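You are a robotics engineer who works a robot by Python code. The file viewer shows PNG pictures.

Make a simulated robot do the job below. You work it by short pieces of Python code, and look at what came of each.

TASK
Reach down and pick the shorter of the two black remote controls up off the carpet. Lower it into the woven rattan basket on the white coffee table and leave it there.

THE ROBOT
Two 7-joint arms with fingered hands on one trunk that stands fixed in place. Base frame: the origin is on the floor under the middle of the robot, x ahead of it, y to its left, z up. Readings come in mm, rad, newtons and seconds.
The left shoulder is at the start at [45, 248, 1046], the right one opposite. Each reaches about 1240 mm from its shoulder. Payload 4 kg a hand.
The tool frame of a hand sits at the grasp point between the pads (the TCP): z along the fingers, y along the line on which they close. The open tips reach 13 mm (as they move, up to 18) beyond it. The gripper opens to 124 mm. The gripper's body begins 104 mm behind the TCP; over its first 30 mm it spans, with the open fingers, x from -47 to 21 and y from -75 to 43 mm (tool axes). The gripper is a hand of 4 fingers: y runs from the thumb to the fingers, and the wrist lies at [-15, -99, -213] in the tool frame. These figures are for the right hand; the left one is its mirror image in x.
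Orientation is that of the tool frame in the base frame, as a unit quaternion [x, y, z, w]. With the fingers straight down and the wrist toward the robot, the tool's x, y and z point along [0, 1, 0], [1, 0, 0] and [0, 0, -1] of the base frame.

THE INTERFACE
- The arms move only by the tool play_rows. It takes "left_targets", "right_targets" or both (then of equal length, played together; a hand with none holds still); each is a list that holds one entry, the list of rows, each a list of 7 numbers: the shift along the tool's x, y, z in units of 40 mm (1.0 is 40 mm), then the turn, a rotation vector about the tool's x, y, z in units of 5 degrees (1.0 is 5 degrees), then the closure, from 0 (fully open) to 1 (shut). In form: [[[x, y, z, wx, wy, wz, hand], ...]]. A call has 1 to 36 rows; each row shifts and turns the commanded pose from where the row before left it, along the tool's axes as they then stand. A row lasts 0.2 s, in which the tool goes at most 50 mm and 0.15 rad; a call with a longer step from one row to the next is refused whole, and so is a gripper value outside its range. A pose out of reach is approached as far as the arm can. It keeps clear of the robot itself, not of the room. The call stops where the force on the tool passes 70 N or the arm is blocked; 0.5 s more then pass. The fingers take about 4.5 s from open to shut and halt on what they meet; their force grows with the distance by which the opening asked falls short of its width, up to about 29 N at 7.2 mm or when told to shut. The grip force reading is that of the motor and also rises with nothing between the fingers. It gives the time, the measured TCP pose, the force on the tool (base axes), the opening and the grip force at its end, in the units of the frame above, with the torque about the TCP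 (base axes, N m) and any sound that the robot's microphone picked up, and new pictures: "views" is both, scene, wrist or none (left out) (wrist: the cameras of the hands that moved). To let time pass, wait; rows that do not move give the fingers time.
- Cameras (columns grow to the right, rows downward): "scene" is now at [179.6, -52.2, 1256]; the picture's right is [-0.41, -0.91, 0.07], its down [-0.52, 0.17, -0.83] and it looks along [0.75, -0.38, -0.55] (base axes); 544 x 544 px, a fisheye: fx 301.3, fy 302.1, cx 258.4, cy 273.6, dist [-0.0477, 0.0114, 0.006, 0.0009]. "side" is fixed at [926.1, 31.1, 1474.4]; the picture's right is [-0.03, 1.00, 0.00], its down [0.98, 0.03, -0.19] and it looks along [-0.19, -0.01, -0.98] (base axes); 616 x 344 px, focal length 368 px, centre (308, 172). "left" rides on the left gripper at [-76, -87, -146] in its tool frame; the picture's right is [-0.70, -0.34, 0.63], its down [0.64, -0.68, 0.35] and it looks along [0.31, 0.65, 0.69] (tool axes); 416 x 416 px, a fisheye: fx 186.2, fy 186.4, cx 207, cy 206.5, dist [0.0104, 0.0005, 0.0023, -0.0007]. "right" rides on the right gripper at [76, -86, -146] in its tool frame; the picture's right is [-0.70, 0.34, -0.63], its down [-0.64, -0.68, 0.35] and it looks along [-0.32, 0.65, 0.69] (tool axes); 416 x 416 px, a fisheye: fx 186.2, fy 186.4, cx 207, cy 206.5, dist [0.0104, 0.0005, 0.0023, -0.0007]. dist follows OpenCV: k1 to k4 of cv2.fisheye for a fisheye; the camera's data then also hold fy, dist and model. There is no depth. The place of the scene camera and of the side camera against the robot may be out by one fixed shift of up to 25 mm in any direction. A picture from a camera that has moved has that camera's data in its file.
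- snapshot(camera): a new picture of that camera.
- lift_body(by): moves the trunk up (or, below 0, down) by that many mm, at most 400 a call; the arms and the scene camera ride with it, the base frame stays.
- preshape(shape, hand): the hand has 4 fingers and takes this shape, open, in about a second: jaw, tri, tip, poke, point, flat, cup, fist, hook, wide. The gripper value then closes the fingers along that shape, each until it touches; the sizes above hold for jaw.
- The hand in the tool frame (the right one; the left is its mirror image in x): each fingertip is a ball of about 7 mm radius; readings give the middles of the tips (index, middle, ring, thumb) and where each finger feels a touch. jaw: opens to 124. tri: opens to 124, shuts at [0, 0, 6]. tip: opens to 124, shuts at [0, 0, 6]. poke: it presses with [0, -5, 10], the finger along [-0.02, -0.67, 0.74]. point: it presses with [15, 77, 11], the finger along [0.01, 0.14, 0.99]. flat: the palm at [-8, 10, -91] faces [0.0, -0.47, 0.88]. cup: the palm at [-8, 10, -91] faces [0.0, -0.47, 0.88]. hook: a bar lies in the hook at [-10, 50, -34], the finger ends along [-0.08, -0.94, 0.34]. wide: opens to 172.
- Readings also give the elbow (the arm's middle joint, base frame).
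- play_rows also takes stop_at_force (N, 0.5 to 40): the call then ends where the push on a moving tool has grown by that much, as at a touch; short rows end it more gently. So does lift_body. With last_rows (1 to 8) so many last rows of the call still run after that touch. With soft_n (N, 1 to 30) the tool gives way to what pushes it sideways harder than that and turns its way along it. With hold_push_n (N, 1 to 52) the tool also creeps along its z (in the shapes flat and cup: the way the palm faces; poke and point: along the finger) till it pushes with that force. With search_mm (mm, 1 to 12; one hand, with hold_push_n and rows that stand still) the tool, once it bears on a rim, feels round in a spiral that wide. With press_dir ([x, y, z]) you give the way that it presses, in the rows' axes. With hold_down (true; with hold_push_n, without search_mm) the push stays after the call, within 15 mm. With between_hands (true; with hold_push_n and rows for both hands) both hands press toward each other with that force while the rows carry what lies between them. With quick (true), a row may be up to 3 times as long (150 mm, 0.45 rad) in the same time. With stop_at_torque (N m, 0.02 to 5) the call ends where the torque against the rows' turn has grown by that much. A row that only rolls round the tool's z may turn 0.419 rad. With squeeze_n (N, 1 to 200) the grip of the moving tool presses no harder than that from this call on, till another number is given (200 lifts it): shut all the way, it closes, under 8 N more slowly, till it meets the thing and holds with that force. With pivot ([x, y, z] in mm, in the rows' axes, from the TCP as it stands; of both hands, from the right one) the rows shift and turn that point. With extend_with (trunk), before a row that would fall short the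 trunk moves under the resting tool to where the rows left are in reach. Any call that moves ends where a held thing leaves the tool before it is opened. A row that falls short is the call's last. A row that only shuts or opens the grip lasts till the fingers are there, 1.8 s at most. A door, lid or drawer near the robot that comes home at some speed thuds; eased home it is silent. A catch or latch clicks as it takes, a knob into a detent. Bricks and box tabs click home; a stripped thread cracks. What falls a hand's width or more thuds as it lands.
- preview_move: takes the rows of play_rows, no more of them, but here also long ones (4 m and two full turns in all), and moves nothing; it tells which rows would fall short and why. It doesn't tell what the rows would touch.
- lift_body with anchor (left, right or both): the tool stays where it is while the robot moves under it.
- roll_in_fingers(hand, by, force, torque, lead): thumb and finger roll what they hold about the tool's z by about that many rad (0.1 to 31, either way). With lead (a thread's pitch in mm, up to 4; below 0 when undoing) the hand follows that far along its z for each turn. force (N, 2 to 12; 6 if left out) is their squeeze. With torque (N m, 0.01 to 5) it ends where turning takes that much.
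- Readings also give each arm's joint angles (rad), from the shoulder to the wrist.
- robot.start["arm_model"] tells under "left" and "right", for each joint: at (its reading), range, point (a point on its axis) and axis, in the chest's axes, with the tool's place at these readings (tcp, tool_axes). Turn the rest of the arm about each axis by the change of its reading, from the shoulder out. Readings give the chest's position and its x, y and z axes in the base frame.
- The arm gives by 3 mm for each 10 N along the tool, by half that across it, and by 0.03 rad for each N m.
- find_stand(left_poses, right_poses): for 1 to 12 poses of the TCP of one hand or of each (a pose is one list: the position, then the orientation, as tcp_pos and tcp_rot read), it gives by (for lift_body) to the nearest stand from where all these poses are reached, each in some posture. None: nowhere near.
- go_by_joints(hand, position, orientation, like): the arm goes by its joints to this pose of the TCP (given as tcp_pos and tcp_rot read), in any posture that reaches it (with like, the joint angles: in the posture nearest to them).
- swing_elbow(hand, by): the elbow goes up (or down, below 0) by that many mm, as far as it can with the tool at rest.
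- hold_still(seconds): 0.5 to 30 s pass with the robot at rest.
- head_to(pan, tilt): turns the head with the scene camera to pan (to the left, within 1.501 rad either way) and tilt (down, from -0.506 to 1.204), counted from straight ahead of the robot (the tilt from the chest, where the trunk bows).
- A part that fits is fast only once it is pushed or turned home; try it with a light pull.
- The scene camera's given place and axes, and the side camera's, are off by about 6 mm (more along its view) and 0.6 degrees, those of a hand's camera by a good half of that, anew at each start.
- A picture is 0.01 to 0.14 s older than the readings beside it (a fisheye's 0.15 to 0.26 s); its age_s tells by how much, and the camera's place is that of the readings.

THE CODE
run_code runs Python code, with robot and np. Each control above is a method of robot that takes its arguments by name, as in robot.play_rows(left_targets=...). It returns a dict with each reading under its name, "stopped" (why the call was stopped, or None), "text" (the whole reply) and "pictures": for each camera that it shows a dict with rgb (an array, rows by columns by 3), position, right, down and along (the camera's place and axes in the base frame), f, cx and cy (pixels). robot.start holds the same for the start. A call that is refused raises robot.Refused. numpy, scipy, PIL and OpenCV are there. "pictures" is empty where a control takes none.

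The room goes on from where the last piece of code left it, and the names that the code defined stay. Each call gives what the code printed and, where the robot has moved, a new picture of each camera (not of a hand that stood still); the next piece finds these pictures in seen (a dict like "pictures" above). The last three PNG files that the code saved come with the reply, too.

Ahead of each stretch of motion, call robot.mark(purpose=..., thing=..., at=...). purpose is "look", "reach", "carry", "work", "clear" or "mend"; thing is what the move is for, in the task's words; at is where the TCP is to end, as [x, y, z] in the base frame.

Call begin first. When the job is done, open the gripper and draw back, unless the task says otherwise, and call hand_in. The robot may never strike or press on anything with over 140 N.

Request:
begin()

```text
The code runs in /workdir/runs/start0.
t: 0.0
left_tcp_pos: [836.7, 297.0, 819.9]
left_tcp_rot: [0.707, 0.707, 0.0, -0.001]
left_contact_force: [-0.4, -0.2, -0.4]
left_ft_torque: [-0.07, 0.02, -0.01]
left_grip_width: 123.6
left_finger_force: 0.0
left_shape: jaw
left_fingertips: [[-8.7, 69.0, 4.6], [8.8, 69.2, 5.1], [26.3, 70.2, -0.4], [-0.3, -69.1, 1.1]]
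left_joint angles: [0.899, 0.307, -0.152, 1.77, 0.325, -1.789, 0.208]
left_elbow: [401.2, 402.8, 697.1]
right_tcp_pos: [630.6, -341.8, 773.4]
right_tcp_rot: [0.707, 0.707, -0.001, -0.001]
right_contact_force: [0.6, -0.4, -0.2]
right_ft_torque: [0.0, 0.0, 0.0]
right_grip_width: 123.8
right_finger_force: 0.0
right_shape: jaw
right_fingertips: [[8.0, 68.9, 4.8], [-8.6, 69.4, 4.8], [-26.3, 70.2, 0.5], [0.2, -68.8, 1.1]]
right_joint angles: [0.696, 0.997, -0.44, 2.253, 0.777, -1.548, 0.787]
right_elbow: [221.8, -674.6, 807.4]
trunk travel left (down, up): [-210.0, 268.0]
chest position: [11.6, -1.3, 1051.2]
chest axes: [[0.9844, -0.0001, -0.1758], [0.0004, 1.0, 0.0015], [0.1758, -0.0015, 0.9844]]
head pan, tilt: [-0.429, 0.419]
at 0 s; pictures: scene, right, left, side
```

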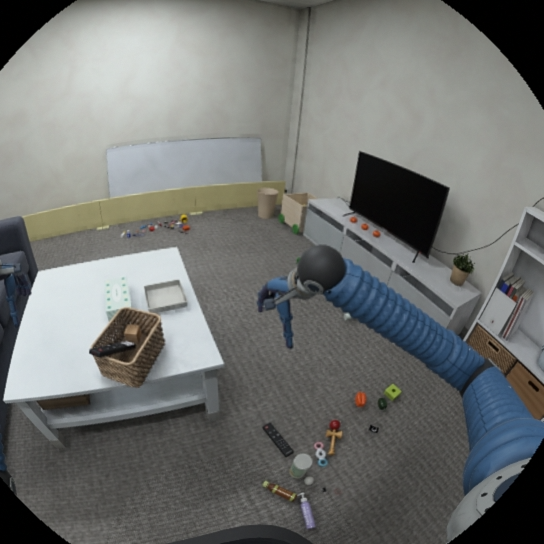

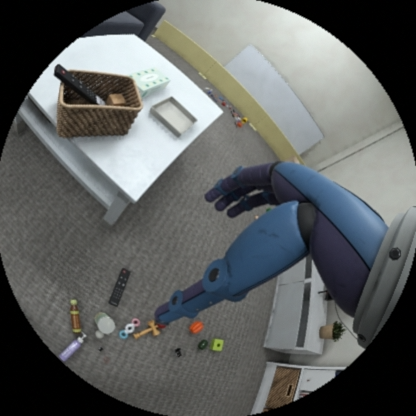

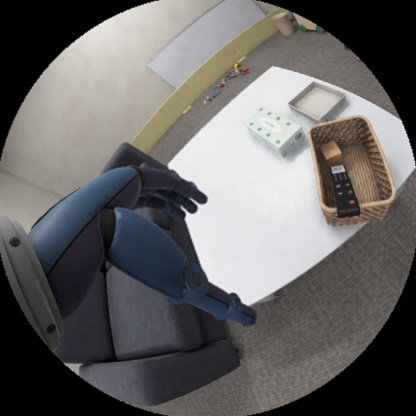

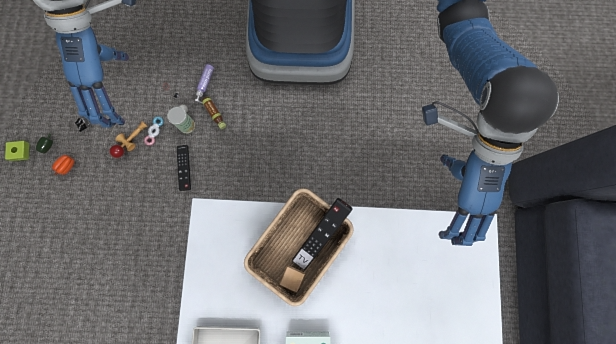

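```python
from PIL import Image
import cv2
print(robot.start.keys())
P=robot.start['pictures']
for k,v in P.items():
    print(k,{a:(b if a!='rgb' else b.shape) for a,b in v.items()})
def up(p,name,box=None,s=3):
    im=Image.fromarray(p['rgb'])
    if box: im=im.crop(box)
    im=im.resize((im.width*s,im.height*s),Image.BICUBIC); im.save(name)
up(P['side'],'a.png',(100,40,380,320),4)
up(P['scene'],'b.png',(60,260,420,544),3)
up(P['side'],'c.png',None,2)
print(robot.start['arm_model'])
```

```text
dict_keys(['stopped', 'text', 't', 'left_tcp_pos', 'left_tcp_rot', 'left_contact_force', 'left_ft_torque', 'left_grip_width', 'left_finger_force', 'left_shape', 'left_fingertips', 'left_joint angles', 'left_elbow', 'right_tcp_pos', 'right_tcp_rot', 'right_contact_force', 'right_ft_torque', 'right_grip_width', 'right_finger_force', 'right_shape', 'right_fingertips', 'right_joint angles', 'right_elbow', 'trunk travel left (down, up)', 'chest position', 'chest axes', 'head pan, tilt', 'pictures', 'arm_model'])
scene {'position': array([ 179.6,  -52.2, 1256. ]), 'right': array([-0.4104, -0.9091,  0.0719]), 'down': array([-0.5245,  0.1708, -0.8341]), 'along': array([ 0.746, -0.38 , -0.547]), 'f': 301.3, 'cx': 258.4, 'cy': 273.6, 'fy': 302.1, 'dist': array([-0.0477,  0.0114,  0.006 ,  0.0009]), 'model': 'fisheye', 'age_s': 0.235, 'rgb': (544, 544, 3)}
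right {'position': array([ 543.8, -265.2,  919.7]), 'right': array([ 0.338 , -0.6974,  0.632 ]), 'down': array([-0.6817, -0.6444, -0.3465]), 'along': array([ 0.6489, -0.3136, -0.6932]), 'f': 186.2, 'cx': 207.0, 'cy': 206.5, 'fy': 186.4, 'dist': array([ 0.0104,  0.0005,  0.0023, -0.0007]), 'model': 'fisheye', 'age_s': 0.228, 'rgb': (416, 416, 3)}
left {'position': array([750.9, 219.8, 963.6]), 'right': array([-0.3392, -0.6943, -0.6347]), 'down': array([-0.6806,  0.6468, -0.3439]), 'along': array([ 0.6493,  0.3153, -0.6921]), 'f': 186.2, 'cx': 207.0, 'cy': 206.5, 'fy': 186.4, 'dist': array([ 0.0104,  0.0005,  0.0023, -0.0007]), 'model': 'fisheye', 'age_s': 0.183, 'rgb': (416, 416, 3)}
side {'position': array([ 926.1,   31.1, 1474.4]), 'right': array([-0.032 ,  0.9995,  0.    ]), 'down': array([ 0.9818,  0.0315, -0.1871]), 'along': array([-0.187 , -0.006 , -0.9823]), 'f': 368.1, 'cx': 308.0, 'cy': 172.0, 'age_s': 0.053, 'rgb': (344, 616, 3)}
{'left': {'at': [0.89815, 0.30788, -0.15254, 1.76907, 0.32393, -1.78896, 0.20822], 'range': [[-1.15192, 2.96706], [-0.40143, 2.56563], [-2.56563, 2.56563], [0.03491, 2.51327], [-2.86234, 2.86234], [-2.00713, 2.00713], [-3.00197, 3.00197]], 'point': [[34.4, 164.3, 1.1], [34.5, 249.6, 0.9], [151.2, 296.7, -91.2], [447.3, 401.4, -278.8], [553.8, 380.3, -164.1], [713.0, 314.9, 113.2], [753.5, 314.8, 76.0]], 'axis': [[-0.0003, -1.0, 0.0015], [0.6192, 0.001, 0.7853], [-0.7484, -0.3019, 0.5905], [0.1409, -0.9424, -0.3033], [-0.4879, 0.2005, -0.8495], [-0.1407, -0.9786, -0.1502], [-0.7354, 0.0017, 0.6776]], 'slides': [False, False, False, False, False, False, False], 'tcp': [848.8, 299.5, -78.7], 'tool_axes': [[0.0007, 1.0, -0.0018], [0.9838, -0.0003, 0.1795], [0.1795, -0.0019, -0.9837]]}, 'right': {'at': [0.69569, 0.99711, -0.43912, 2.25339, 0.77667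, -1.54828, 0.78784], 'range': [[-1.15192, 2.96706], [-0.40143, 2.56563], [-2.56563, 2.56563], [0.03491, 2.51327], [-2.86234, 2.86234], [-2.00713, 2.00713], [-3.00197, 3.00197]], 'point': [[34.4, -161.2, 1.5], [34.3, -246.5, 1.7], [88.9, -377.6, -62.9], [249.9, -675.2, -202.1], [357.1, -584.7, -129.6], [518.6, -353.2, 34.2], [559.1, -353.3, -3.1]], 'axis': [[-0.0003, -1.0, 0.0015], [-0.7644, -0.0007, -0.6447], [0.3497, -0.8406, -0.4136], [-0.1654, -0.4899, 0.8559], [0.4949, 0.7095, 0.5017], [0.48, -0.7045, 0.5228], [0.7354, -0.0019, -0.6777]], 'slides': [False, False, False, False, False, False, False], 'tcp': [654.4, -338.6, -157.8], 'tool_axes': [[0.0006, 1.0, -0.0021], [0.9838, -0.0002, 0.1795], [0.1795, -0.0022, -0.9838]]}}
at 0 s; pictures: a.png, b.png, c.png
```

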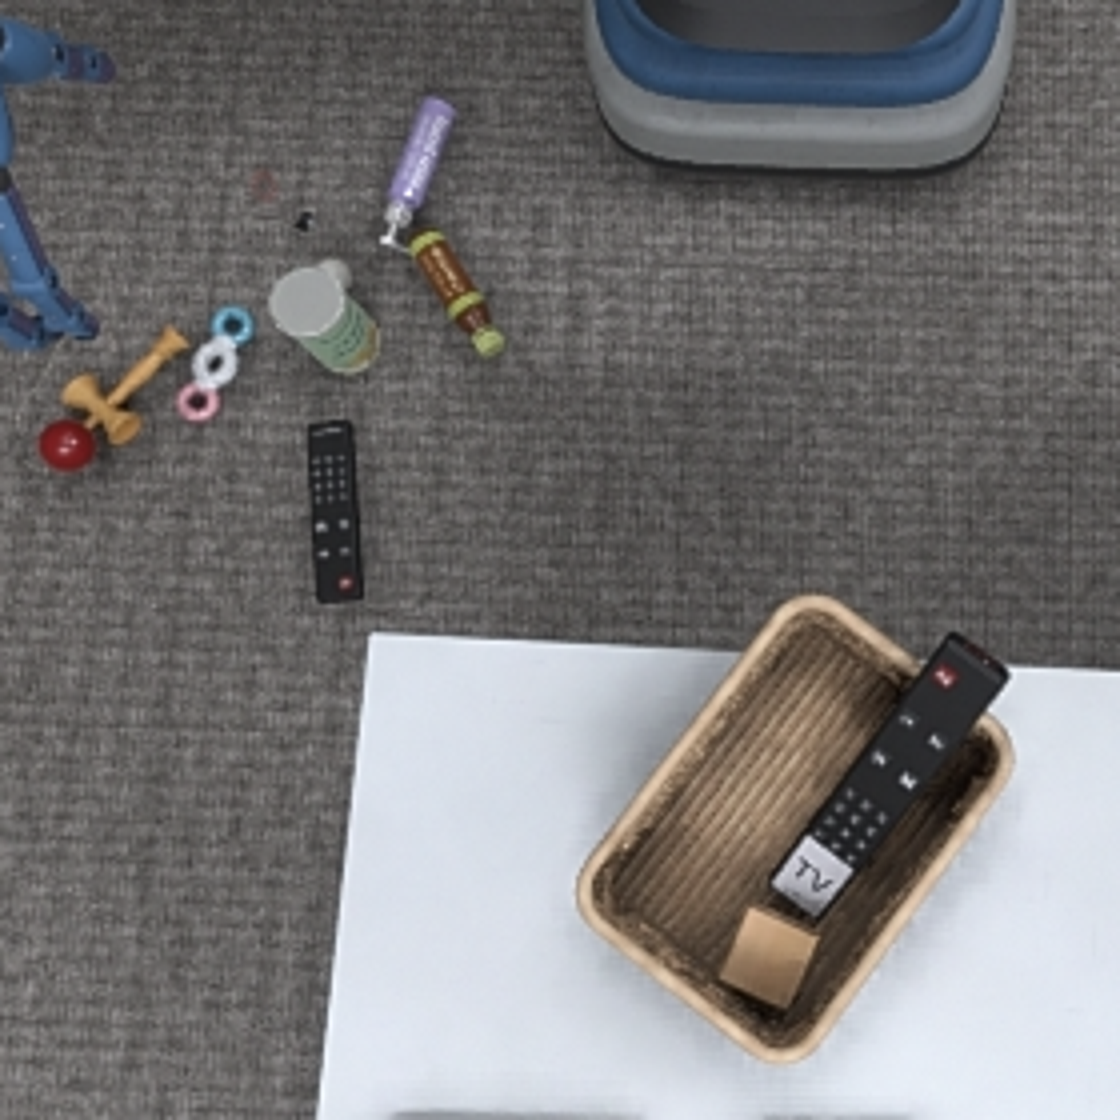

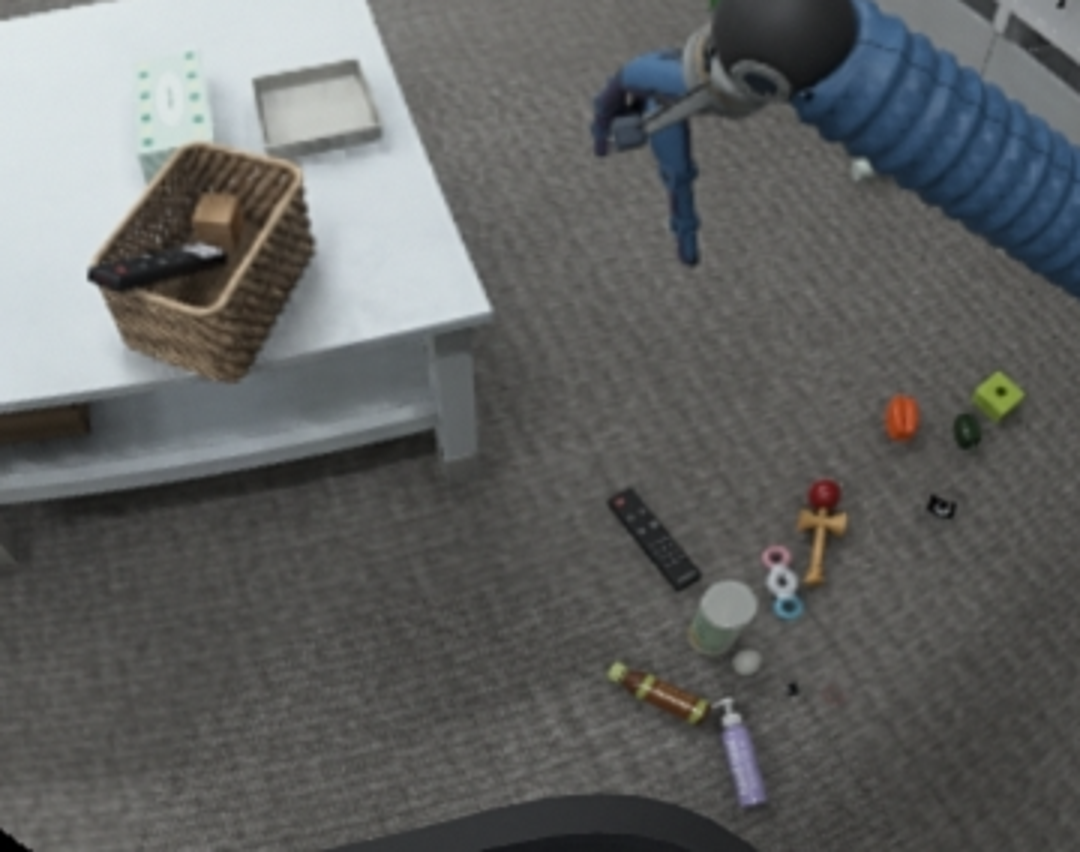

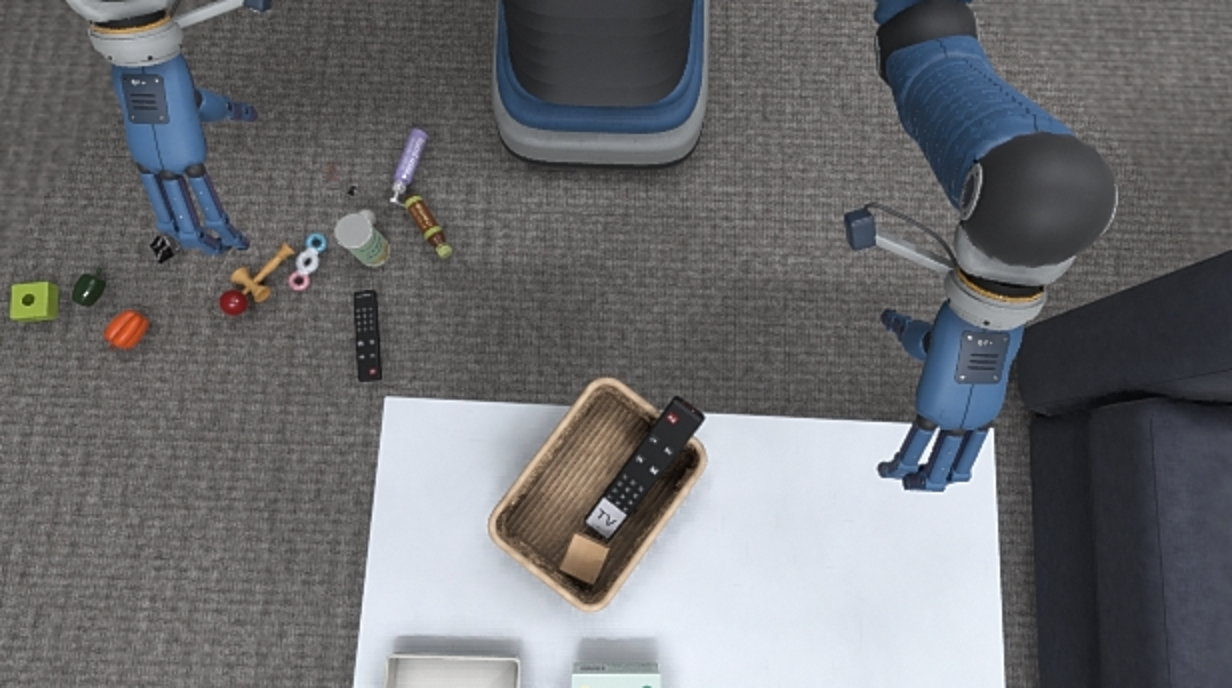

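```python
from scipy.spatial.transform import Rotation as Rot
np.set_printoptions(precision=1,suppress=True)
def ray(p,u,v):
    x=(u-p['cx'])/p['f']; y=(v-p['cy'])/p.get('fy',p['f'])
    if p.get('model')=='fisheye':
        rd=np.hypot(x,y); k=p['dist']; th=rd
        for _ in range(20):
            f=th*(1+k[0]*th**2+k[1]*th**4+k[2]*th**6+k[3]*th**8)-rd
            df=1+3*k[0]*th**2+5*k[1]*th**4+7*k[2]*th**6+9*k[3]*th**8
            th-=f/df
        d=np.array([x/rd*np.sin(th),y/rd*np.sin(th),np.cos(th)])
    else:
        d=np.array([x,y,1.]);d/=np.linalg.norm(d)
    D=d[0]*p['right']+d[1]*p['down']+d[2]*p['along']
    return np.array(p['position'],float),D/np.linalg.norm(D)
def proj(p,X):
    d=np.array(X,float)-p['position']; c=np.array([d@p['right'],d@p['down'],d@p['along']])
    if p.get('model')=='fisheye':
        r=np.hypot(c[0],c[1]); th=np.arctan2(r,c[2]);k=p['dist']
        rd=th*(1+k[0]*th**2+k[1]*th**4+k[2]*th**6+k[3]*th**8)
        x,y=c[0]/r*rd,c[1]/r*rd
    else: x,y=c[0]/c[2],c[1]/c[2]
    return np.array([p['cx']+x*p['f'],p['cy']+y*p.get('fy',p['f'])])
def onz(p,u,v,z):
    o,d=ray(p,u,v); return o+d*(z-o[2])/d[2]
def tri(*obs):
    A=np.zeros((3,3));b=np.zeros(3);R=[]
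    for p,u,v in obs:
        o,d=ray(p,u,v);M=np.eye(3)-np.outer(d,d);A+=M;b+=M@o;R.append((o,M))
    X=np.linalg.solve(A,b)
    return X,[round(float(np.linalg.norm(M@(X-o))),1) for o,M in R]
P0=P
up(P['left'],'a.png',(280,90,416,240),7)
up(P['right'],'b.png',(30,40,180,230),6)
up(P['right'],'c.png',(50,250,200,370),7)
S=P['side']
def a2s(u,v): return (u+.5)/4-.5+100,(v+.5)/4-.5+40
for uv in [(309,424),(352,421),(363,599),(318,602)]:
    print(onz(S,*a2s(*uv),18))
def b2s(u,v): return (u+.5)/3-.5+60,(v+.5)/3-.5+260
for uv in [(699,574),(679,589),(608,501),(631,488)]:
    print(onz(P['scene'],*b2s(*uv),18))
print('table corner',tri((S,*a2s(371,633)),(P['scene'],*b2s(492,312))))
print('red btn',tri((S,*a2s(345,583)),(P['scene'],*b2s(620,502))))
print('can top',tri((S,*a2s(308,302)),(P['scene'],*b2s(728,604))))
```

```text
[ 556.4 -516.5   18. ]
[ 551.8 -472.9   18. ]
[ 734.4 -444.8   18. ]
[ 738.9 -489.4   18. ]
[ 552.7 -481.2   18. ]
[ 542.7 -443.4   18. ]
[ 721.9 -414.3   18. ]
[ 729.8 -456.5   18. ]
table corner (array([ 814.1, -283.5,  444. ]), [13.6, 13.6])
red btn (array([ 718.1, -448.5,   14.1]), [16.3, 16.3])
can top (array([ 464.3, -472.7,  125.9]), [15.1, 15.1])
at 0 s; pictures: a.png, b.png, c.png
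```

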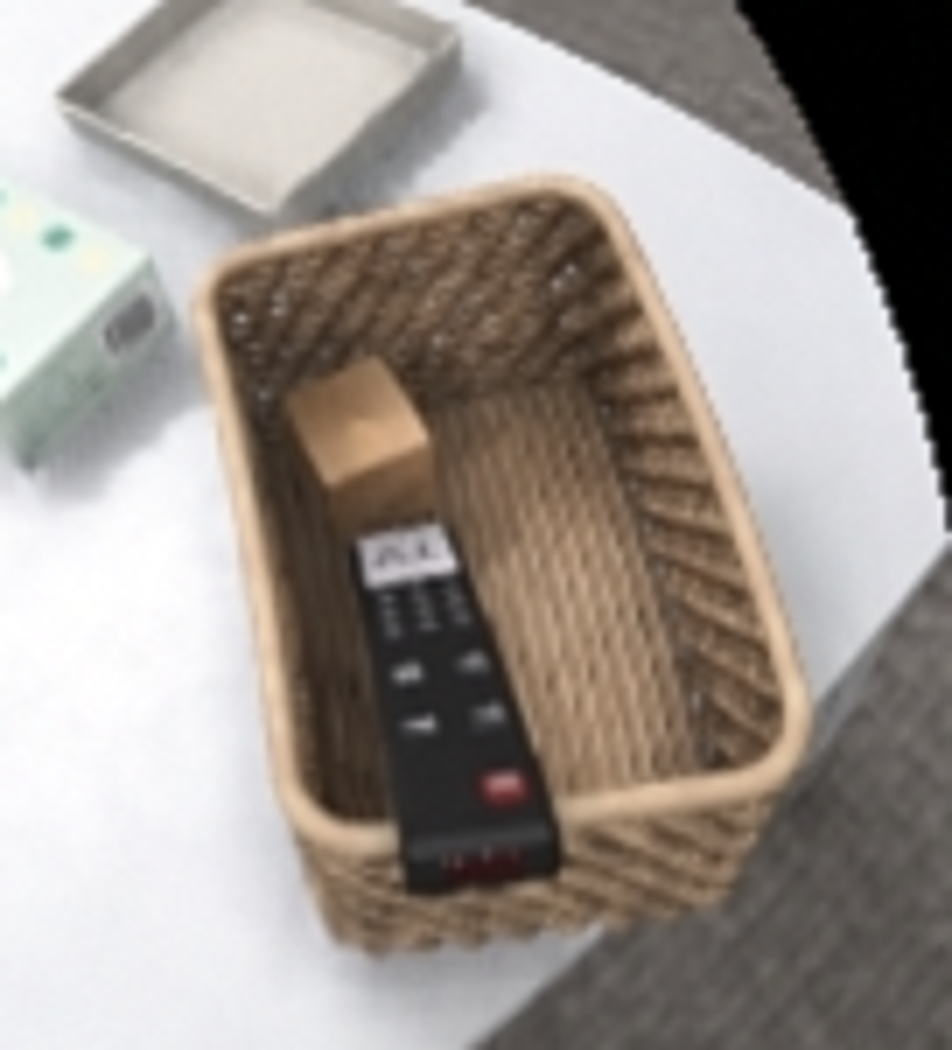

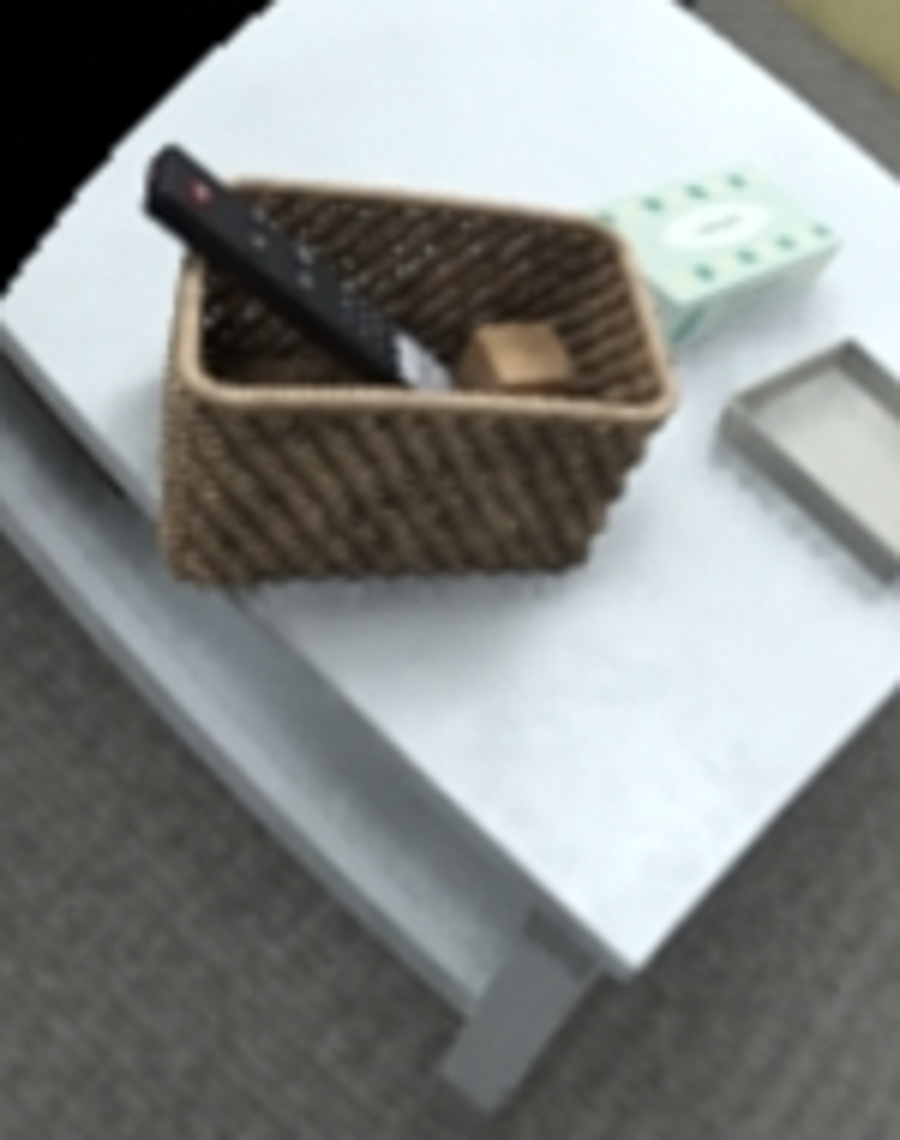

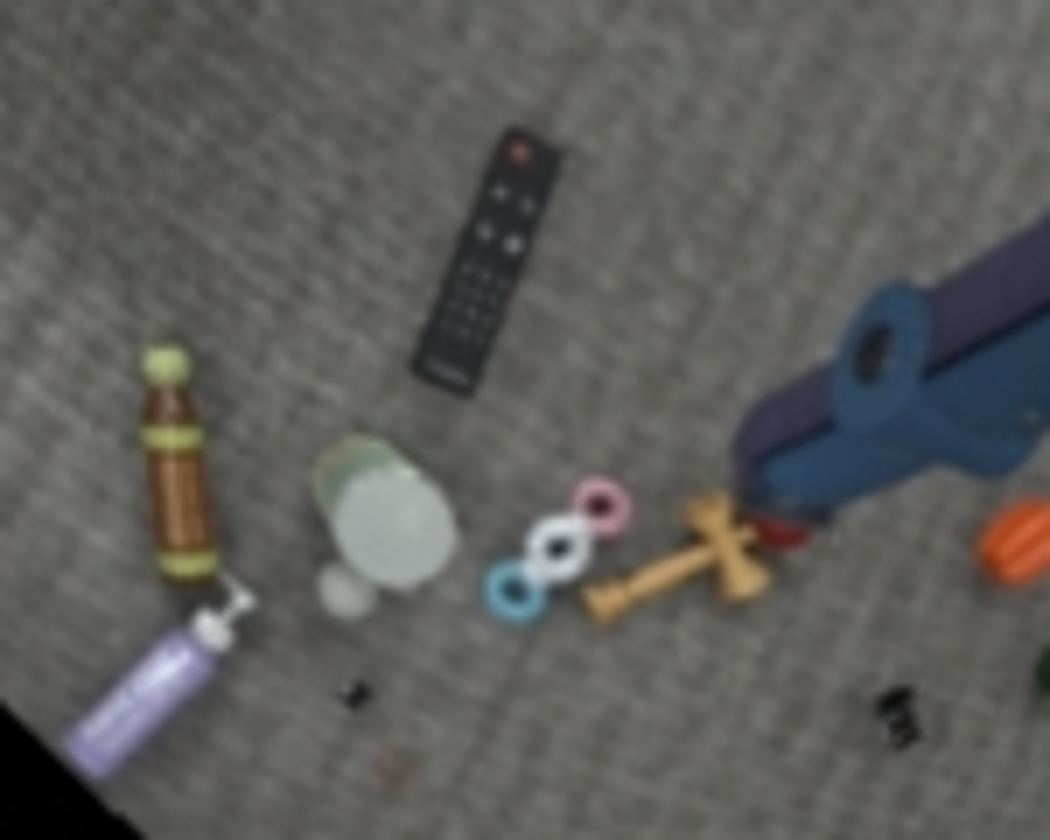

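```python
from scipy.optimize import least_squares
def cr(x0,y0,s): return lambda u,v:((u+.5)/s-.5+x0,(v+.5)/s-.5+y0)
rc=cr(50,250,7); rb=cr(30,40,6); la=cr(280,90,7); s2=cr(0,0,2)
pts={
'red':[('side',a2s(345,583)),('scene',b2s(620,502)),('right',rc(519,151))],
'tcorner':[('side',a2s(371,633)),('scene',b2s(492,312)),('right',rb(632,968))],
'red2':[('side',a2s(945,677)),('scene',b2s(119,270)),('right',rb(201,191)),('left',la(503,786))],
'can':[('side',a2s(308,302)),('scene',b2s(728,604)),('right',rc(396,525))],
'pink':[('side',a2s(198,403)),('scene',b2s(777,557)),('right',rc(601,506))],
'blue':[('side',a2s(232,325)),('scene',b2s(788,606)),('right',rc(515,591))],
'cap':[('side',a2s(488,342)),('scene',b2s(618,673)),('right',rc(167,364))],
'block':[('side',a2s(770,957)),('scene',b2s(216,208)),('right',rb(524,352)),('left',la(358,421))],
'tv':[('side',a2s(812,876)),('left',la(408,553)),('scene',b2s(203,251))],
'tray1':[('side',s2(387,655)),('scene',b2s(381,127)),('left',la(460,30))],
'tray2':[('side',s2(520,659)),('scene',b2s(266,149)),('right',rb(724,412))],
'r1':[('side',a2s(309,424)),('scene',b2s(699,574)),('right',rc(470,398))],
'r2':[('side',a2s(352,421)),('scene',b2s(679,589)),('right',rc(413,374))],
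'r3':[('side',a2s(363,599)),('scene',b2s(608,501)),('right',rc(511,123))],
'r4':[('side',a2s(318,602)),('scene',b2s(631,488)),('right',rc(564,151))],
'bk_near':[('side',a2s(812,603)),('scene',b2s(213,313)),('right',rb(200,389)),('left',la(785,765))],
'bk_right':[('side',a2s(585,897)),('scene',b2s(299,169)),('right',rb(667,405)),('left',la(590,188))],
'bk_far':[('side',a2s(783,1054)),('scene',b2s(190,145)),('right',rb(603,223)),('left',la(211,275))],
'bk_left':[('side',a2s(1007,757)),('left',la(310,828))],
}
def adj(p,x):
    q=dict(p);R=Rot.from_rotvec(x[3:6]).as_matrix()
    q['position']=p['position']+x[:3]
    for k in('right','down','along'):q[k]=R@p[k]
    return q
cams=['side','scene','right','left'];names=list(pts)
X0=np.array([tri(*[(P0[c],*uv) for c,uv in pts[n]])[0] for n in names])
def res(x):
    C={c:adj(P0[c],x[6*i:6*i+6]) for i,c in enumerate(cams)};X=x[24:].reshape(-1,3);r=[]
    for n,Xn in zip(names,X):
        for c,uv in pts[n]: r+=list((proj(C[c],Xn)-uv)/(1.2 if n.startswith('bk') else .5))
    for i,c in enumerate(cams):
        r+=list(x[6*i:6*i+3]/(15 if i<2 else 3))+list(x[6*i+3:6*i+6]/np.radians(.5 if i<2 else .3))
    r.append((X[names.index('pink')][2]-7)/5);r.append((X[names.index('red')][2]-18)/5)
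    return np.array(r)
sol=least_squares(res,np.r_[np.zeros(24),X0.ravel()],x_scale='jac',loss='soft_l1')
print(sol.cost)
for i,c in enumerate(cams):print(c,sol.x[6*i:6*i+3],np.degrees(sol.x[6*i+3:6*i+6]))
C={c:adj(P0[c],sol.x[6*i:6*i+6]) for i,c in enumerate(cams)}
X=dict(zip(names,sol.x[24:].reshape(-1,3)))
for n in names:print(n,X[n],[np.round(proj(C[c],X[n])-uv,1) for c,uv in pts[n]])
```

```text
12.446280994745393
side [-3.1 17.7  2.3] [ 0.3  0.  -0. ]
scene [ 6.4 -1.3  5.7] [-0.2  0.2 -0. ]
right [ 0.2 -1.4 -0.4] [ 0.  -0.2 -0. ]
left [-0.3  0.9 -0.4] [ 0.   0.1 -0. ]
red [ 716.  -436.8   19.6] [array([0.3, 0.1]), array([ 0.1, -0. ]), array([0.2, 0.2])]
tcorner [ 811.4 -272.1  451. ] [array([ 0.1, -0.1]), array([-0.2, -0.1]), array([0.2, 0.2])]
red2 [843.5 117.1 607.2] [array([ 0.2, -0. ]), array([ 0.6, -0.2]), array([-0., -0.]), array([-0. ,  0.1])]
can [ 462.9 -460.1  135.7] [array([-0.1, -0.1]), array([0. , 0.1]), array([-0. , -0.1])]
pink [ 531.4 -611.5    6.9] [array([-0.1, -0. ]), array([-0.1,  0.1]), array([ 0.1, -0. ])]
blue [ 448.6 -582.1   13.4] [array([ 0.1, -0. ]), array([ 0.2, -0. ]), array([-0. , -0.1])]
cap [ 459.2 -314.2   16.6] [array([0.3, 0. ]), array([ 0.1, -0.1]), array([0.1, 0.1])]
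block [1015.2   16.2  508.4] [array([-0.2, -0.1]), array([-0.4,  0.2]), array([0.1, 0.1]), array([-0.2, -0.1])]
tv [965.6  41.1 491.4] [array([-0.1,  0.1]), array([0.1, 0.2]), array([-0.2, -0.1])]
tray1 [1145.4 -230.3  478.9] [array([0.5, 0.1]), array([ 0.6, -0.3]), array([ 0.2, -0. ])]
tray2 [1146.2  -63.2  474. ] [array([-0.3,  0.1]), array([0. , 0.8]), array([-0.2, -0.8])]
r1 [ 553.7 -489.2   21.7] [array([ 0., -0.]), array([ 0.5, -0. ]), array([-0.2, -0.4])]
r2 [ 546.6 -451.3   11.7] [array([-0.5, -0. ]), array([-0.1,  0.2]), array([-0.1, -0.2])]
r3 [ 730.  -422.6    9. ] [array([-0.2,  0.1]), array([-0.3, -0.1]), array([-0.1,  0.3])]
r4 [ 735.1 -464.1   15.4] [array([0.1, 0. ]), array([-0.1, -0.1]), array([0.1, 0.3])]
bk_near [796.3  35.1 569.9] [array([-0.5, -0.3]), array([-1.5,  0.3]), array([-0.3,  0.3]), array([-0.3, -0.7])]
bk_right [977.  -93.8 576.1] [array([-0.6, -0.5]), array([-0.4,  0.5]), array([-0.4,  0.2]), array([-1.3, -0.6])]
bk_far [1062.9   30.8  576.7] [array([ 0.9, -0.1]), array([-0.2, -0.5]), array([1. , 0.6]), array([0.5, 0.1])]
bk_left [887.4 158.8 566.1] [array([-0., -0.]), array([-0.,  0.])]
at 0 s; pictures: none, as the robot has not moved
```

```python
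def projN(p,X):
    d=X-p['position']; c=np.stack([d@p['right'],d@p['down'],d@p['along']],-1)
    if p.get('model')=='fisheye':
        r=np.hypot(c[...,0],c[...,1])+1e-9; th=np.arctan2(r,c[...,2]);k=p['dist']
        rd=th*(1+k[0]*th**2+k[1]*th**4+k[2]*th**6+k[3]*th**8)
        x,y=c[...,0]/r*rd,c[...,1]/r*rd
    else: x,y=c[...,0]/c[...,2],c[...,1]/c[...,2]
    return p['cx']+x*p['f'],p['cy']+y*p.get('fy',p['f'])
def rect(p,O,U,V,ur,vr,s=3,grid=20,gain=1):
    us=np.arange(ur[0],ur[1],1/s);vs=np.arange(vr[1],vr[0],-1/s)
    Xg=np.array(O,float)+us[None,:,None]*np.array(U)+vs[:,None,None]*np.array(V)
    a,b=projN(p,Xg)
    im=cv2.remap(p['rgb'],a.astype('f4'),b.astype('f4'),cv2.INTER_CUBIC)
    if gain!=1: im=(255*(im/255.)**(1/gain)).astype('u1')
    ov=im.copy()
    for u in range(int(np.ceil(ur[0]/grid))*grid,int(ur[1]),grid):
        x=int((u-ur[0])*s);cv2.line(ov,(x,0),(x,im.shape[0]),(0,255,255),1)
    for v in range(int(np.ceil(vr[0]/grid))*grid,int(vr[1]),grid):
        y=int((vr[1]-v)*s);cv2.line(ov,(0,y),(im.shape[1],y),(0,255,255),1)
    im=cv2.addWeighted(im,.75,ov,.25,0)
    for u in range(int(np.ceil(ur[0]/grid))*grid,int(ur[1]),grid):
        cv2.putText(im,str(u),(int((u-ur[0])*s)+1,12),0,.4,(255,0,0),1)
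    for v in range(int(np.ceil(vr[0]/grid))*grid,int(vr[1]),grid):
        cv2.putText(im,str(v),(1,int((vr[1]-v)*s)-2),0,.4,(255,0,0),1)
    return im
ang=np.radians(-35.5);U=np.array([np.cos(ang),np.sin(ang),0]);V=np.array([-np.sin(ang),np.cos(ang),0]);B0=np.array([931,33,0.]);Z=np.array([0,0,1.])
Image.fromarray(np.vstack([np.hstack([rect(C[c],B0+Z*574,U,V,(-160,160),(-110,110),2.5) for c in cs]) for cs in (('side','left'),('scene','right'))])).save('a.png')
Image.fromarray(np.vstack([rect(C[c],B0+Z*458,U,V,(-160,160),(-110,110),3,gain=1.4) for c in ('side','left')])).save('b.png')
for n in ['red2','tv','block']: print(n,(X[n]-B0)@np.array([U,V,Z]).T)
```

```text
red2 [-120.1   17.7  607.2]
tv [ 23.5  26.7 491.4]
block [ 78.3  35.2 508.4]
at 0 s; pictures: a.png, b.png
```

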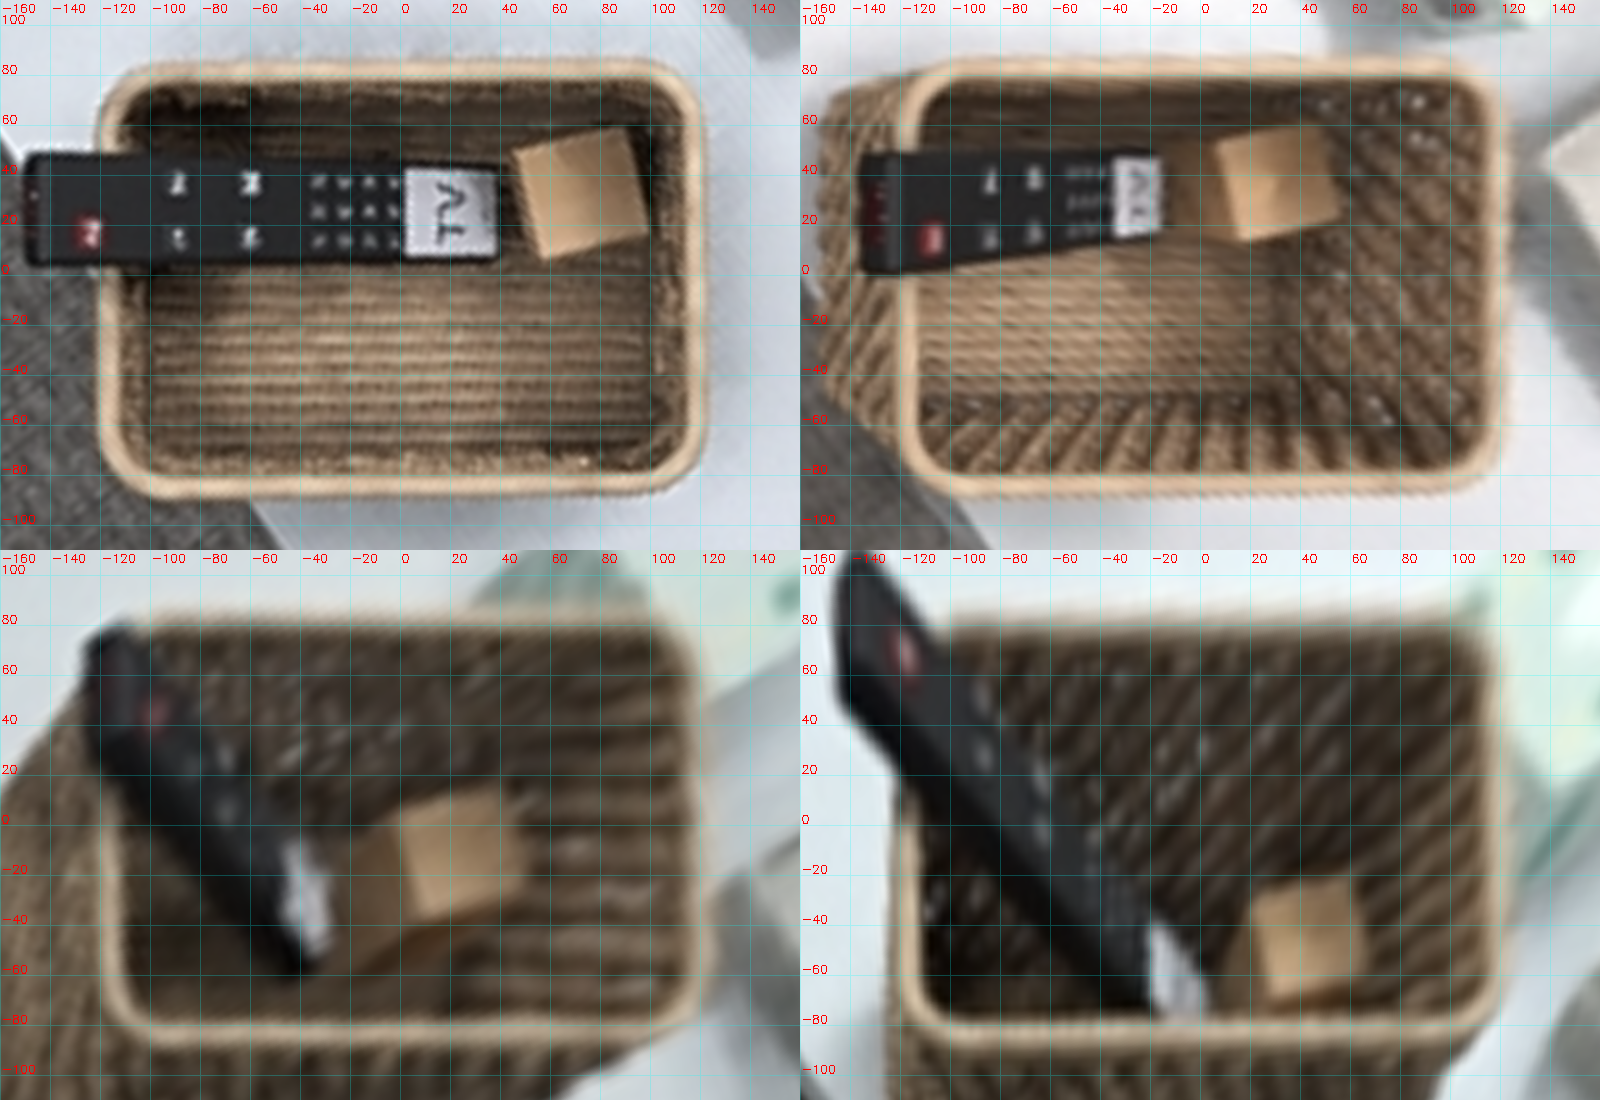

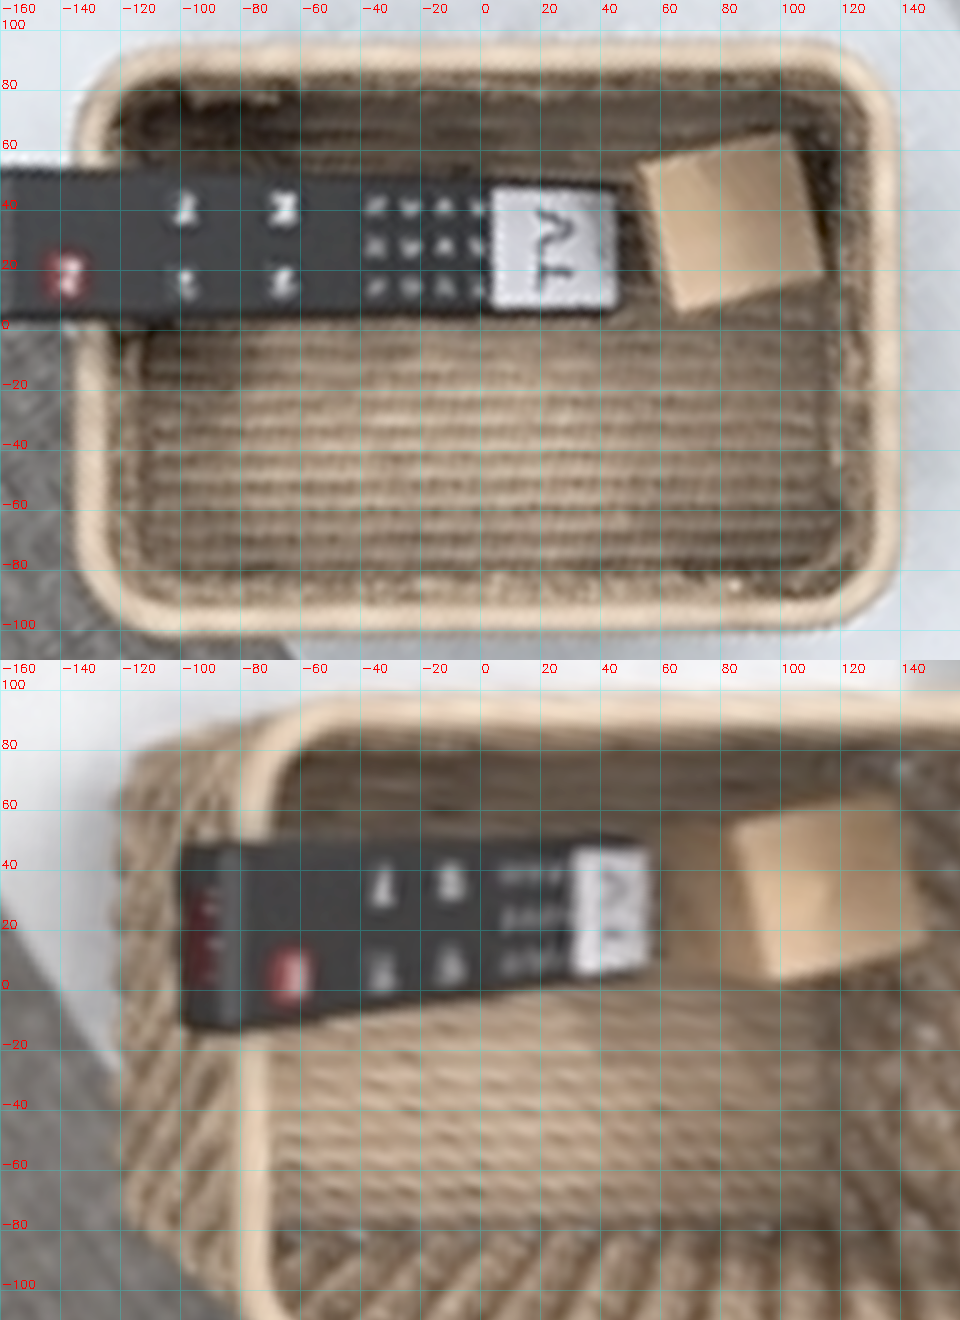

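```python
def upg(p,box,s,g=1.5):
    im=Image.fromarray((255*(p['rgb']/255.)**(1/g)).astype('u1')).crop(box)
    return im.resize((im.width*s,im.height*s),Image.BICUBIC)
upg(P0['right'],(140,140,416,350),4).save('a.png')
im=Image.new('RGB',(1500,900));im.paste(upg(P0['side'],(30,0,150,150),6),(0,0));im.paste(upg(P0['side'],(410,100,540,250),6),(720,0));im.save('b.png')
upg(P0['scene'],(240,240,360,360),8).save('c.png')
```

```text
at 0 s; pictures: a.png, b.png, c.png
```

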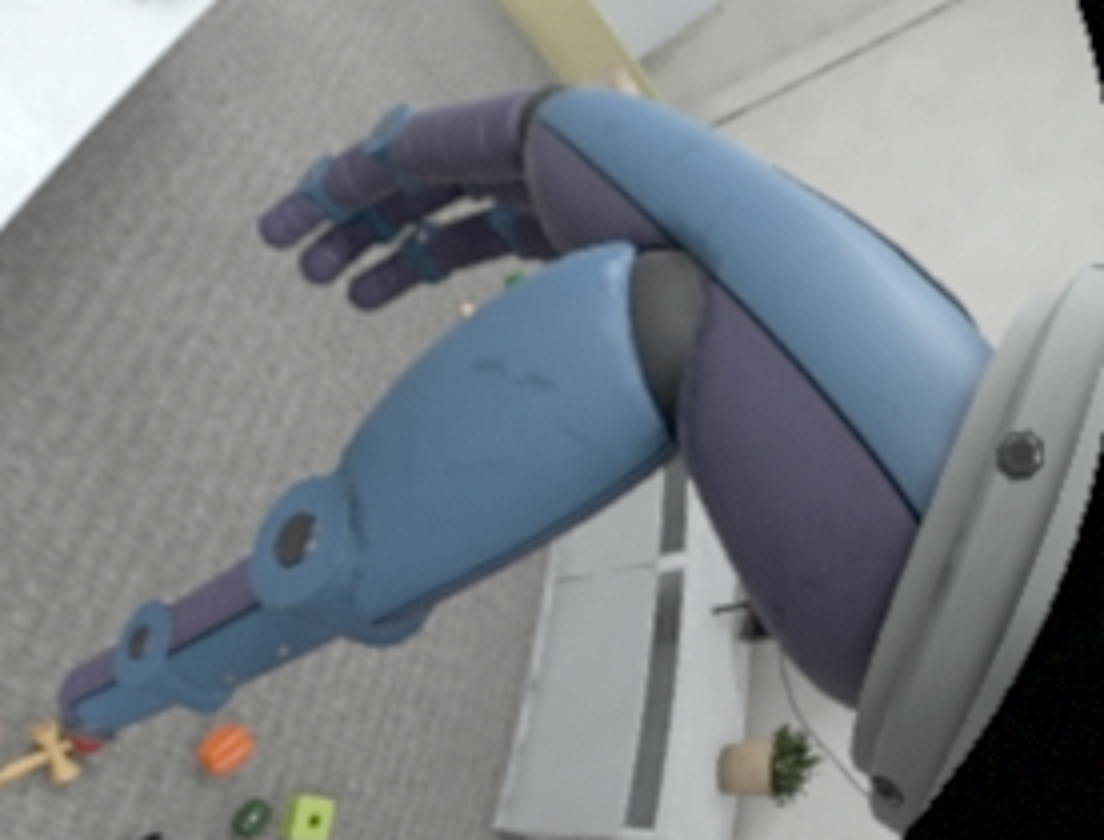

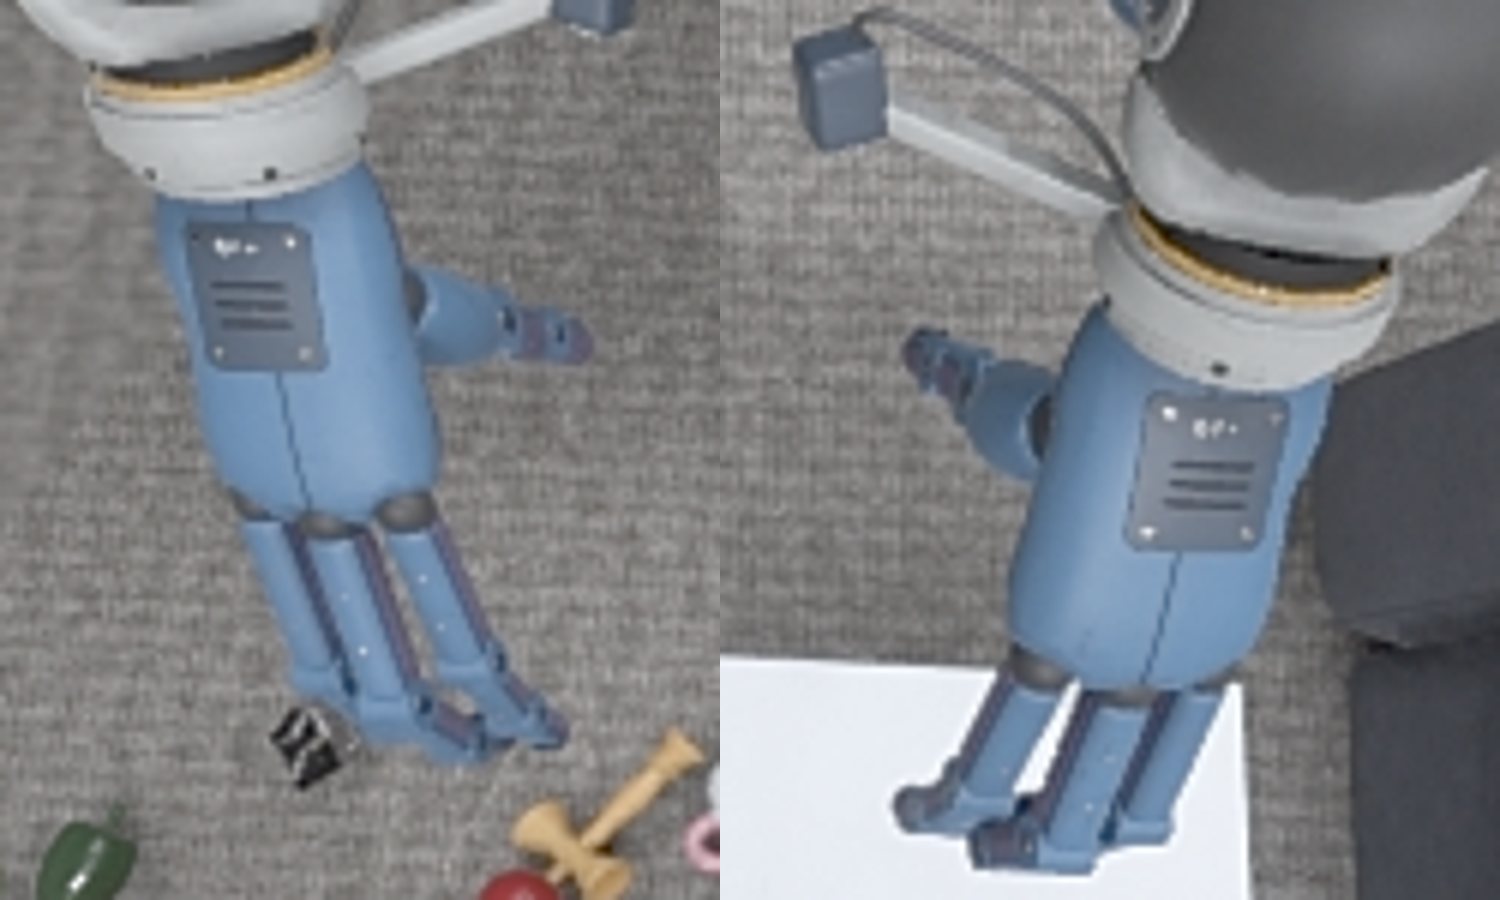

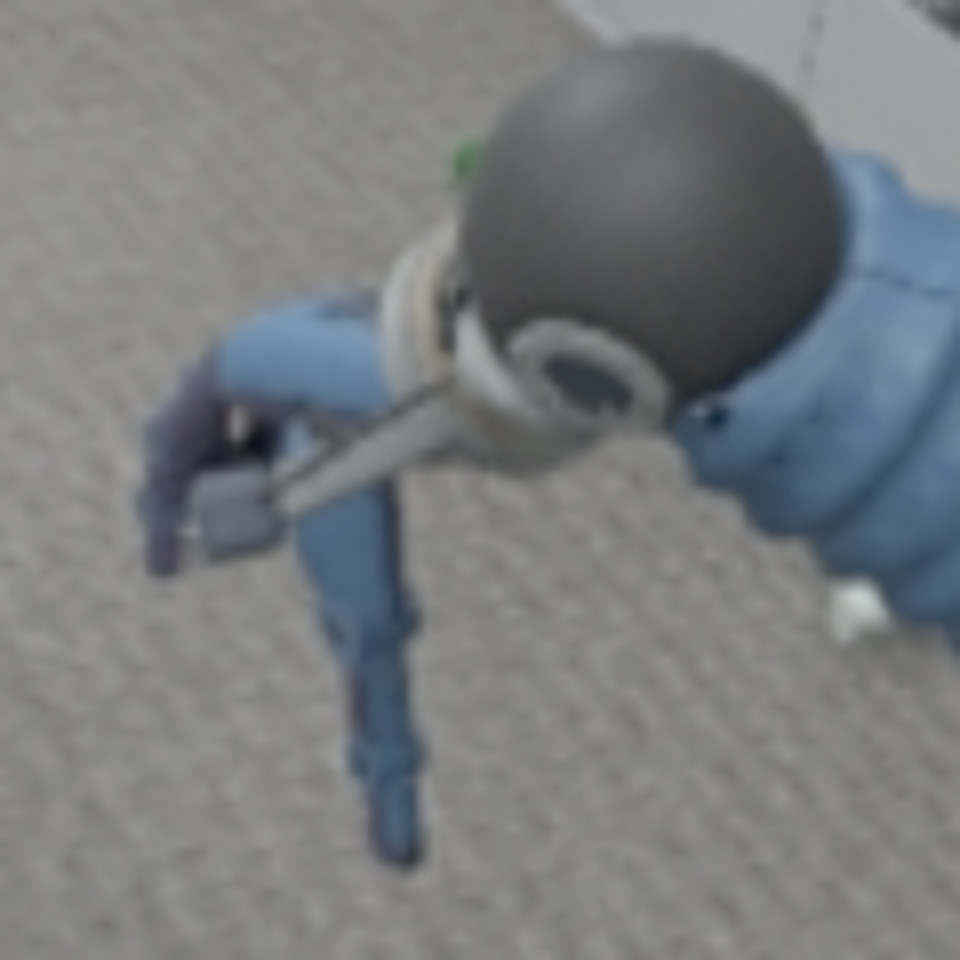

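```python
st=robot.start
def pose(r,h='right'): return np.array(r[h+'_tcp_pos'],float),Rot.from_quat(r[h+'_tcp_rot'])
p,R=pose(st);M=R.as_matrix()
Image.fromarray(np.hstack([rect(P0['right'],p+M[:,0]*x,M[:,1],-M[:,2],(-110,110),(-30,170),3.5,gain=1.5) for x in (3,12)])).save('a.png')
def ori(yaw,roll=0,pitch=0):
    # yaw: heading of tool y (deg); roll about tool x; pitch about tool y
    a=np.radians(yaw);y=np.array([np.cos(a),np.sin(a),0]);z=-Z;x=np.cross(y,z)
    return Rot.from_matrix(np.array([x,y,z]).T)*Rot.from_euler('y',pitch,degrees=True)*Rot.from_euler('x',roll,degrees=True)
for pitch in (0,-15,-30,-45):
    g=[641,-457,12]+list(ori(98.5,0,pitch).as_quat())
    print(pitch,ori(98.5,0,pitch).as_matrix()[:,2],robot.find_stand(right_poses=[g])['text'])
g=list(B0-30*V+Z*475)+list(ori(54.5).as_quat())
print(robot.find_stand(right_poses=[g])['text'])
```

```text
0 [ 0.  0. -1.] by: -200.0
-15 [ 0.3  0.  -1. ] by: -200.0
-30 [ 0.5  0.1 -0.9] by: -200.0
-45 [ 0.7  0.1 -0.7] by: -200.0
by: -200.0
at 0 s; pictures: scene, side, a.png
```

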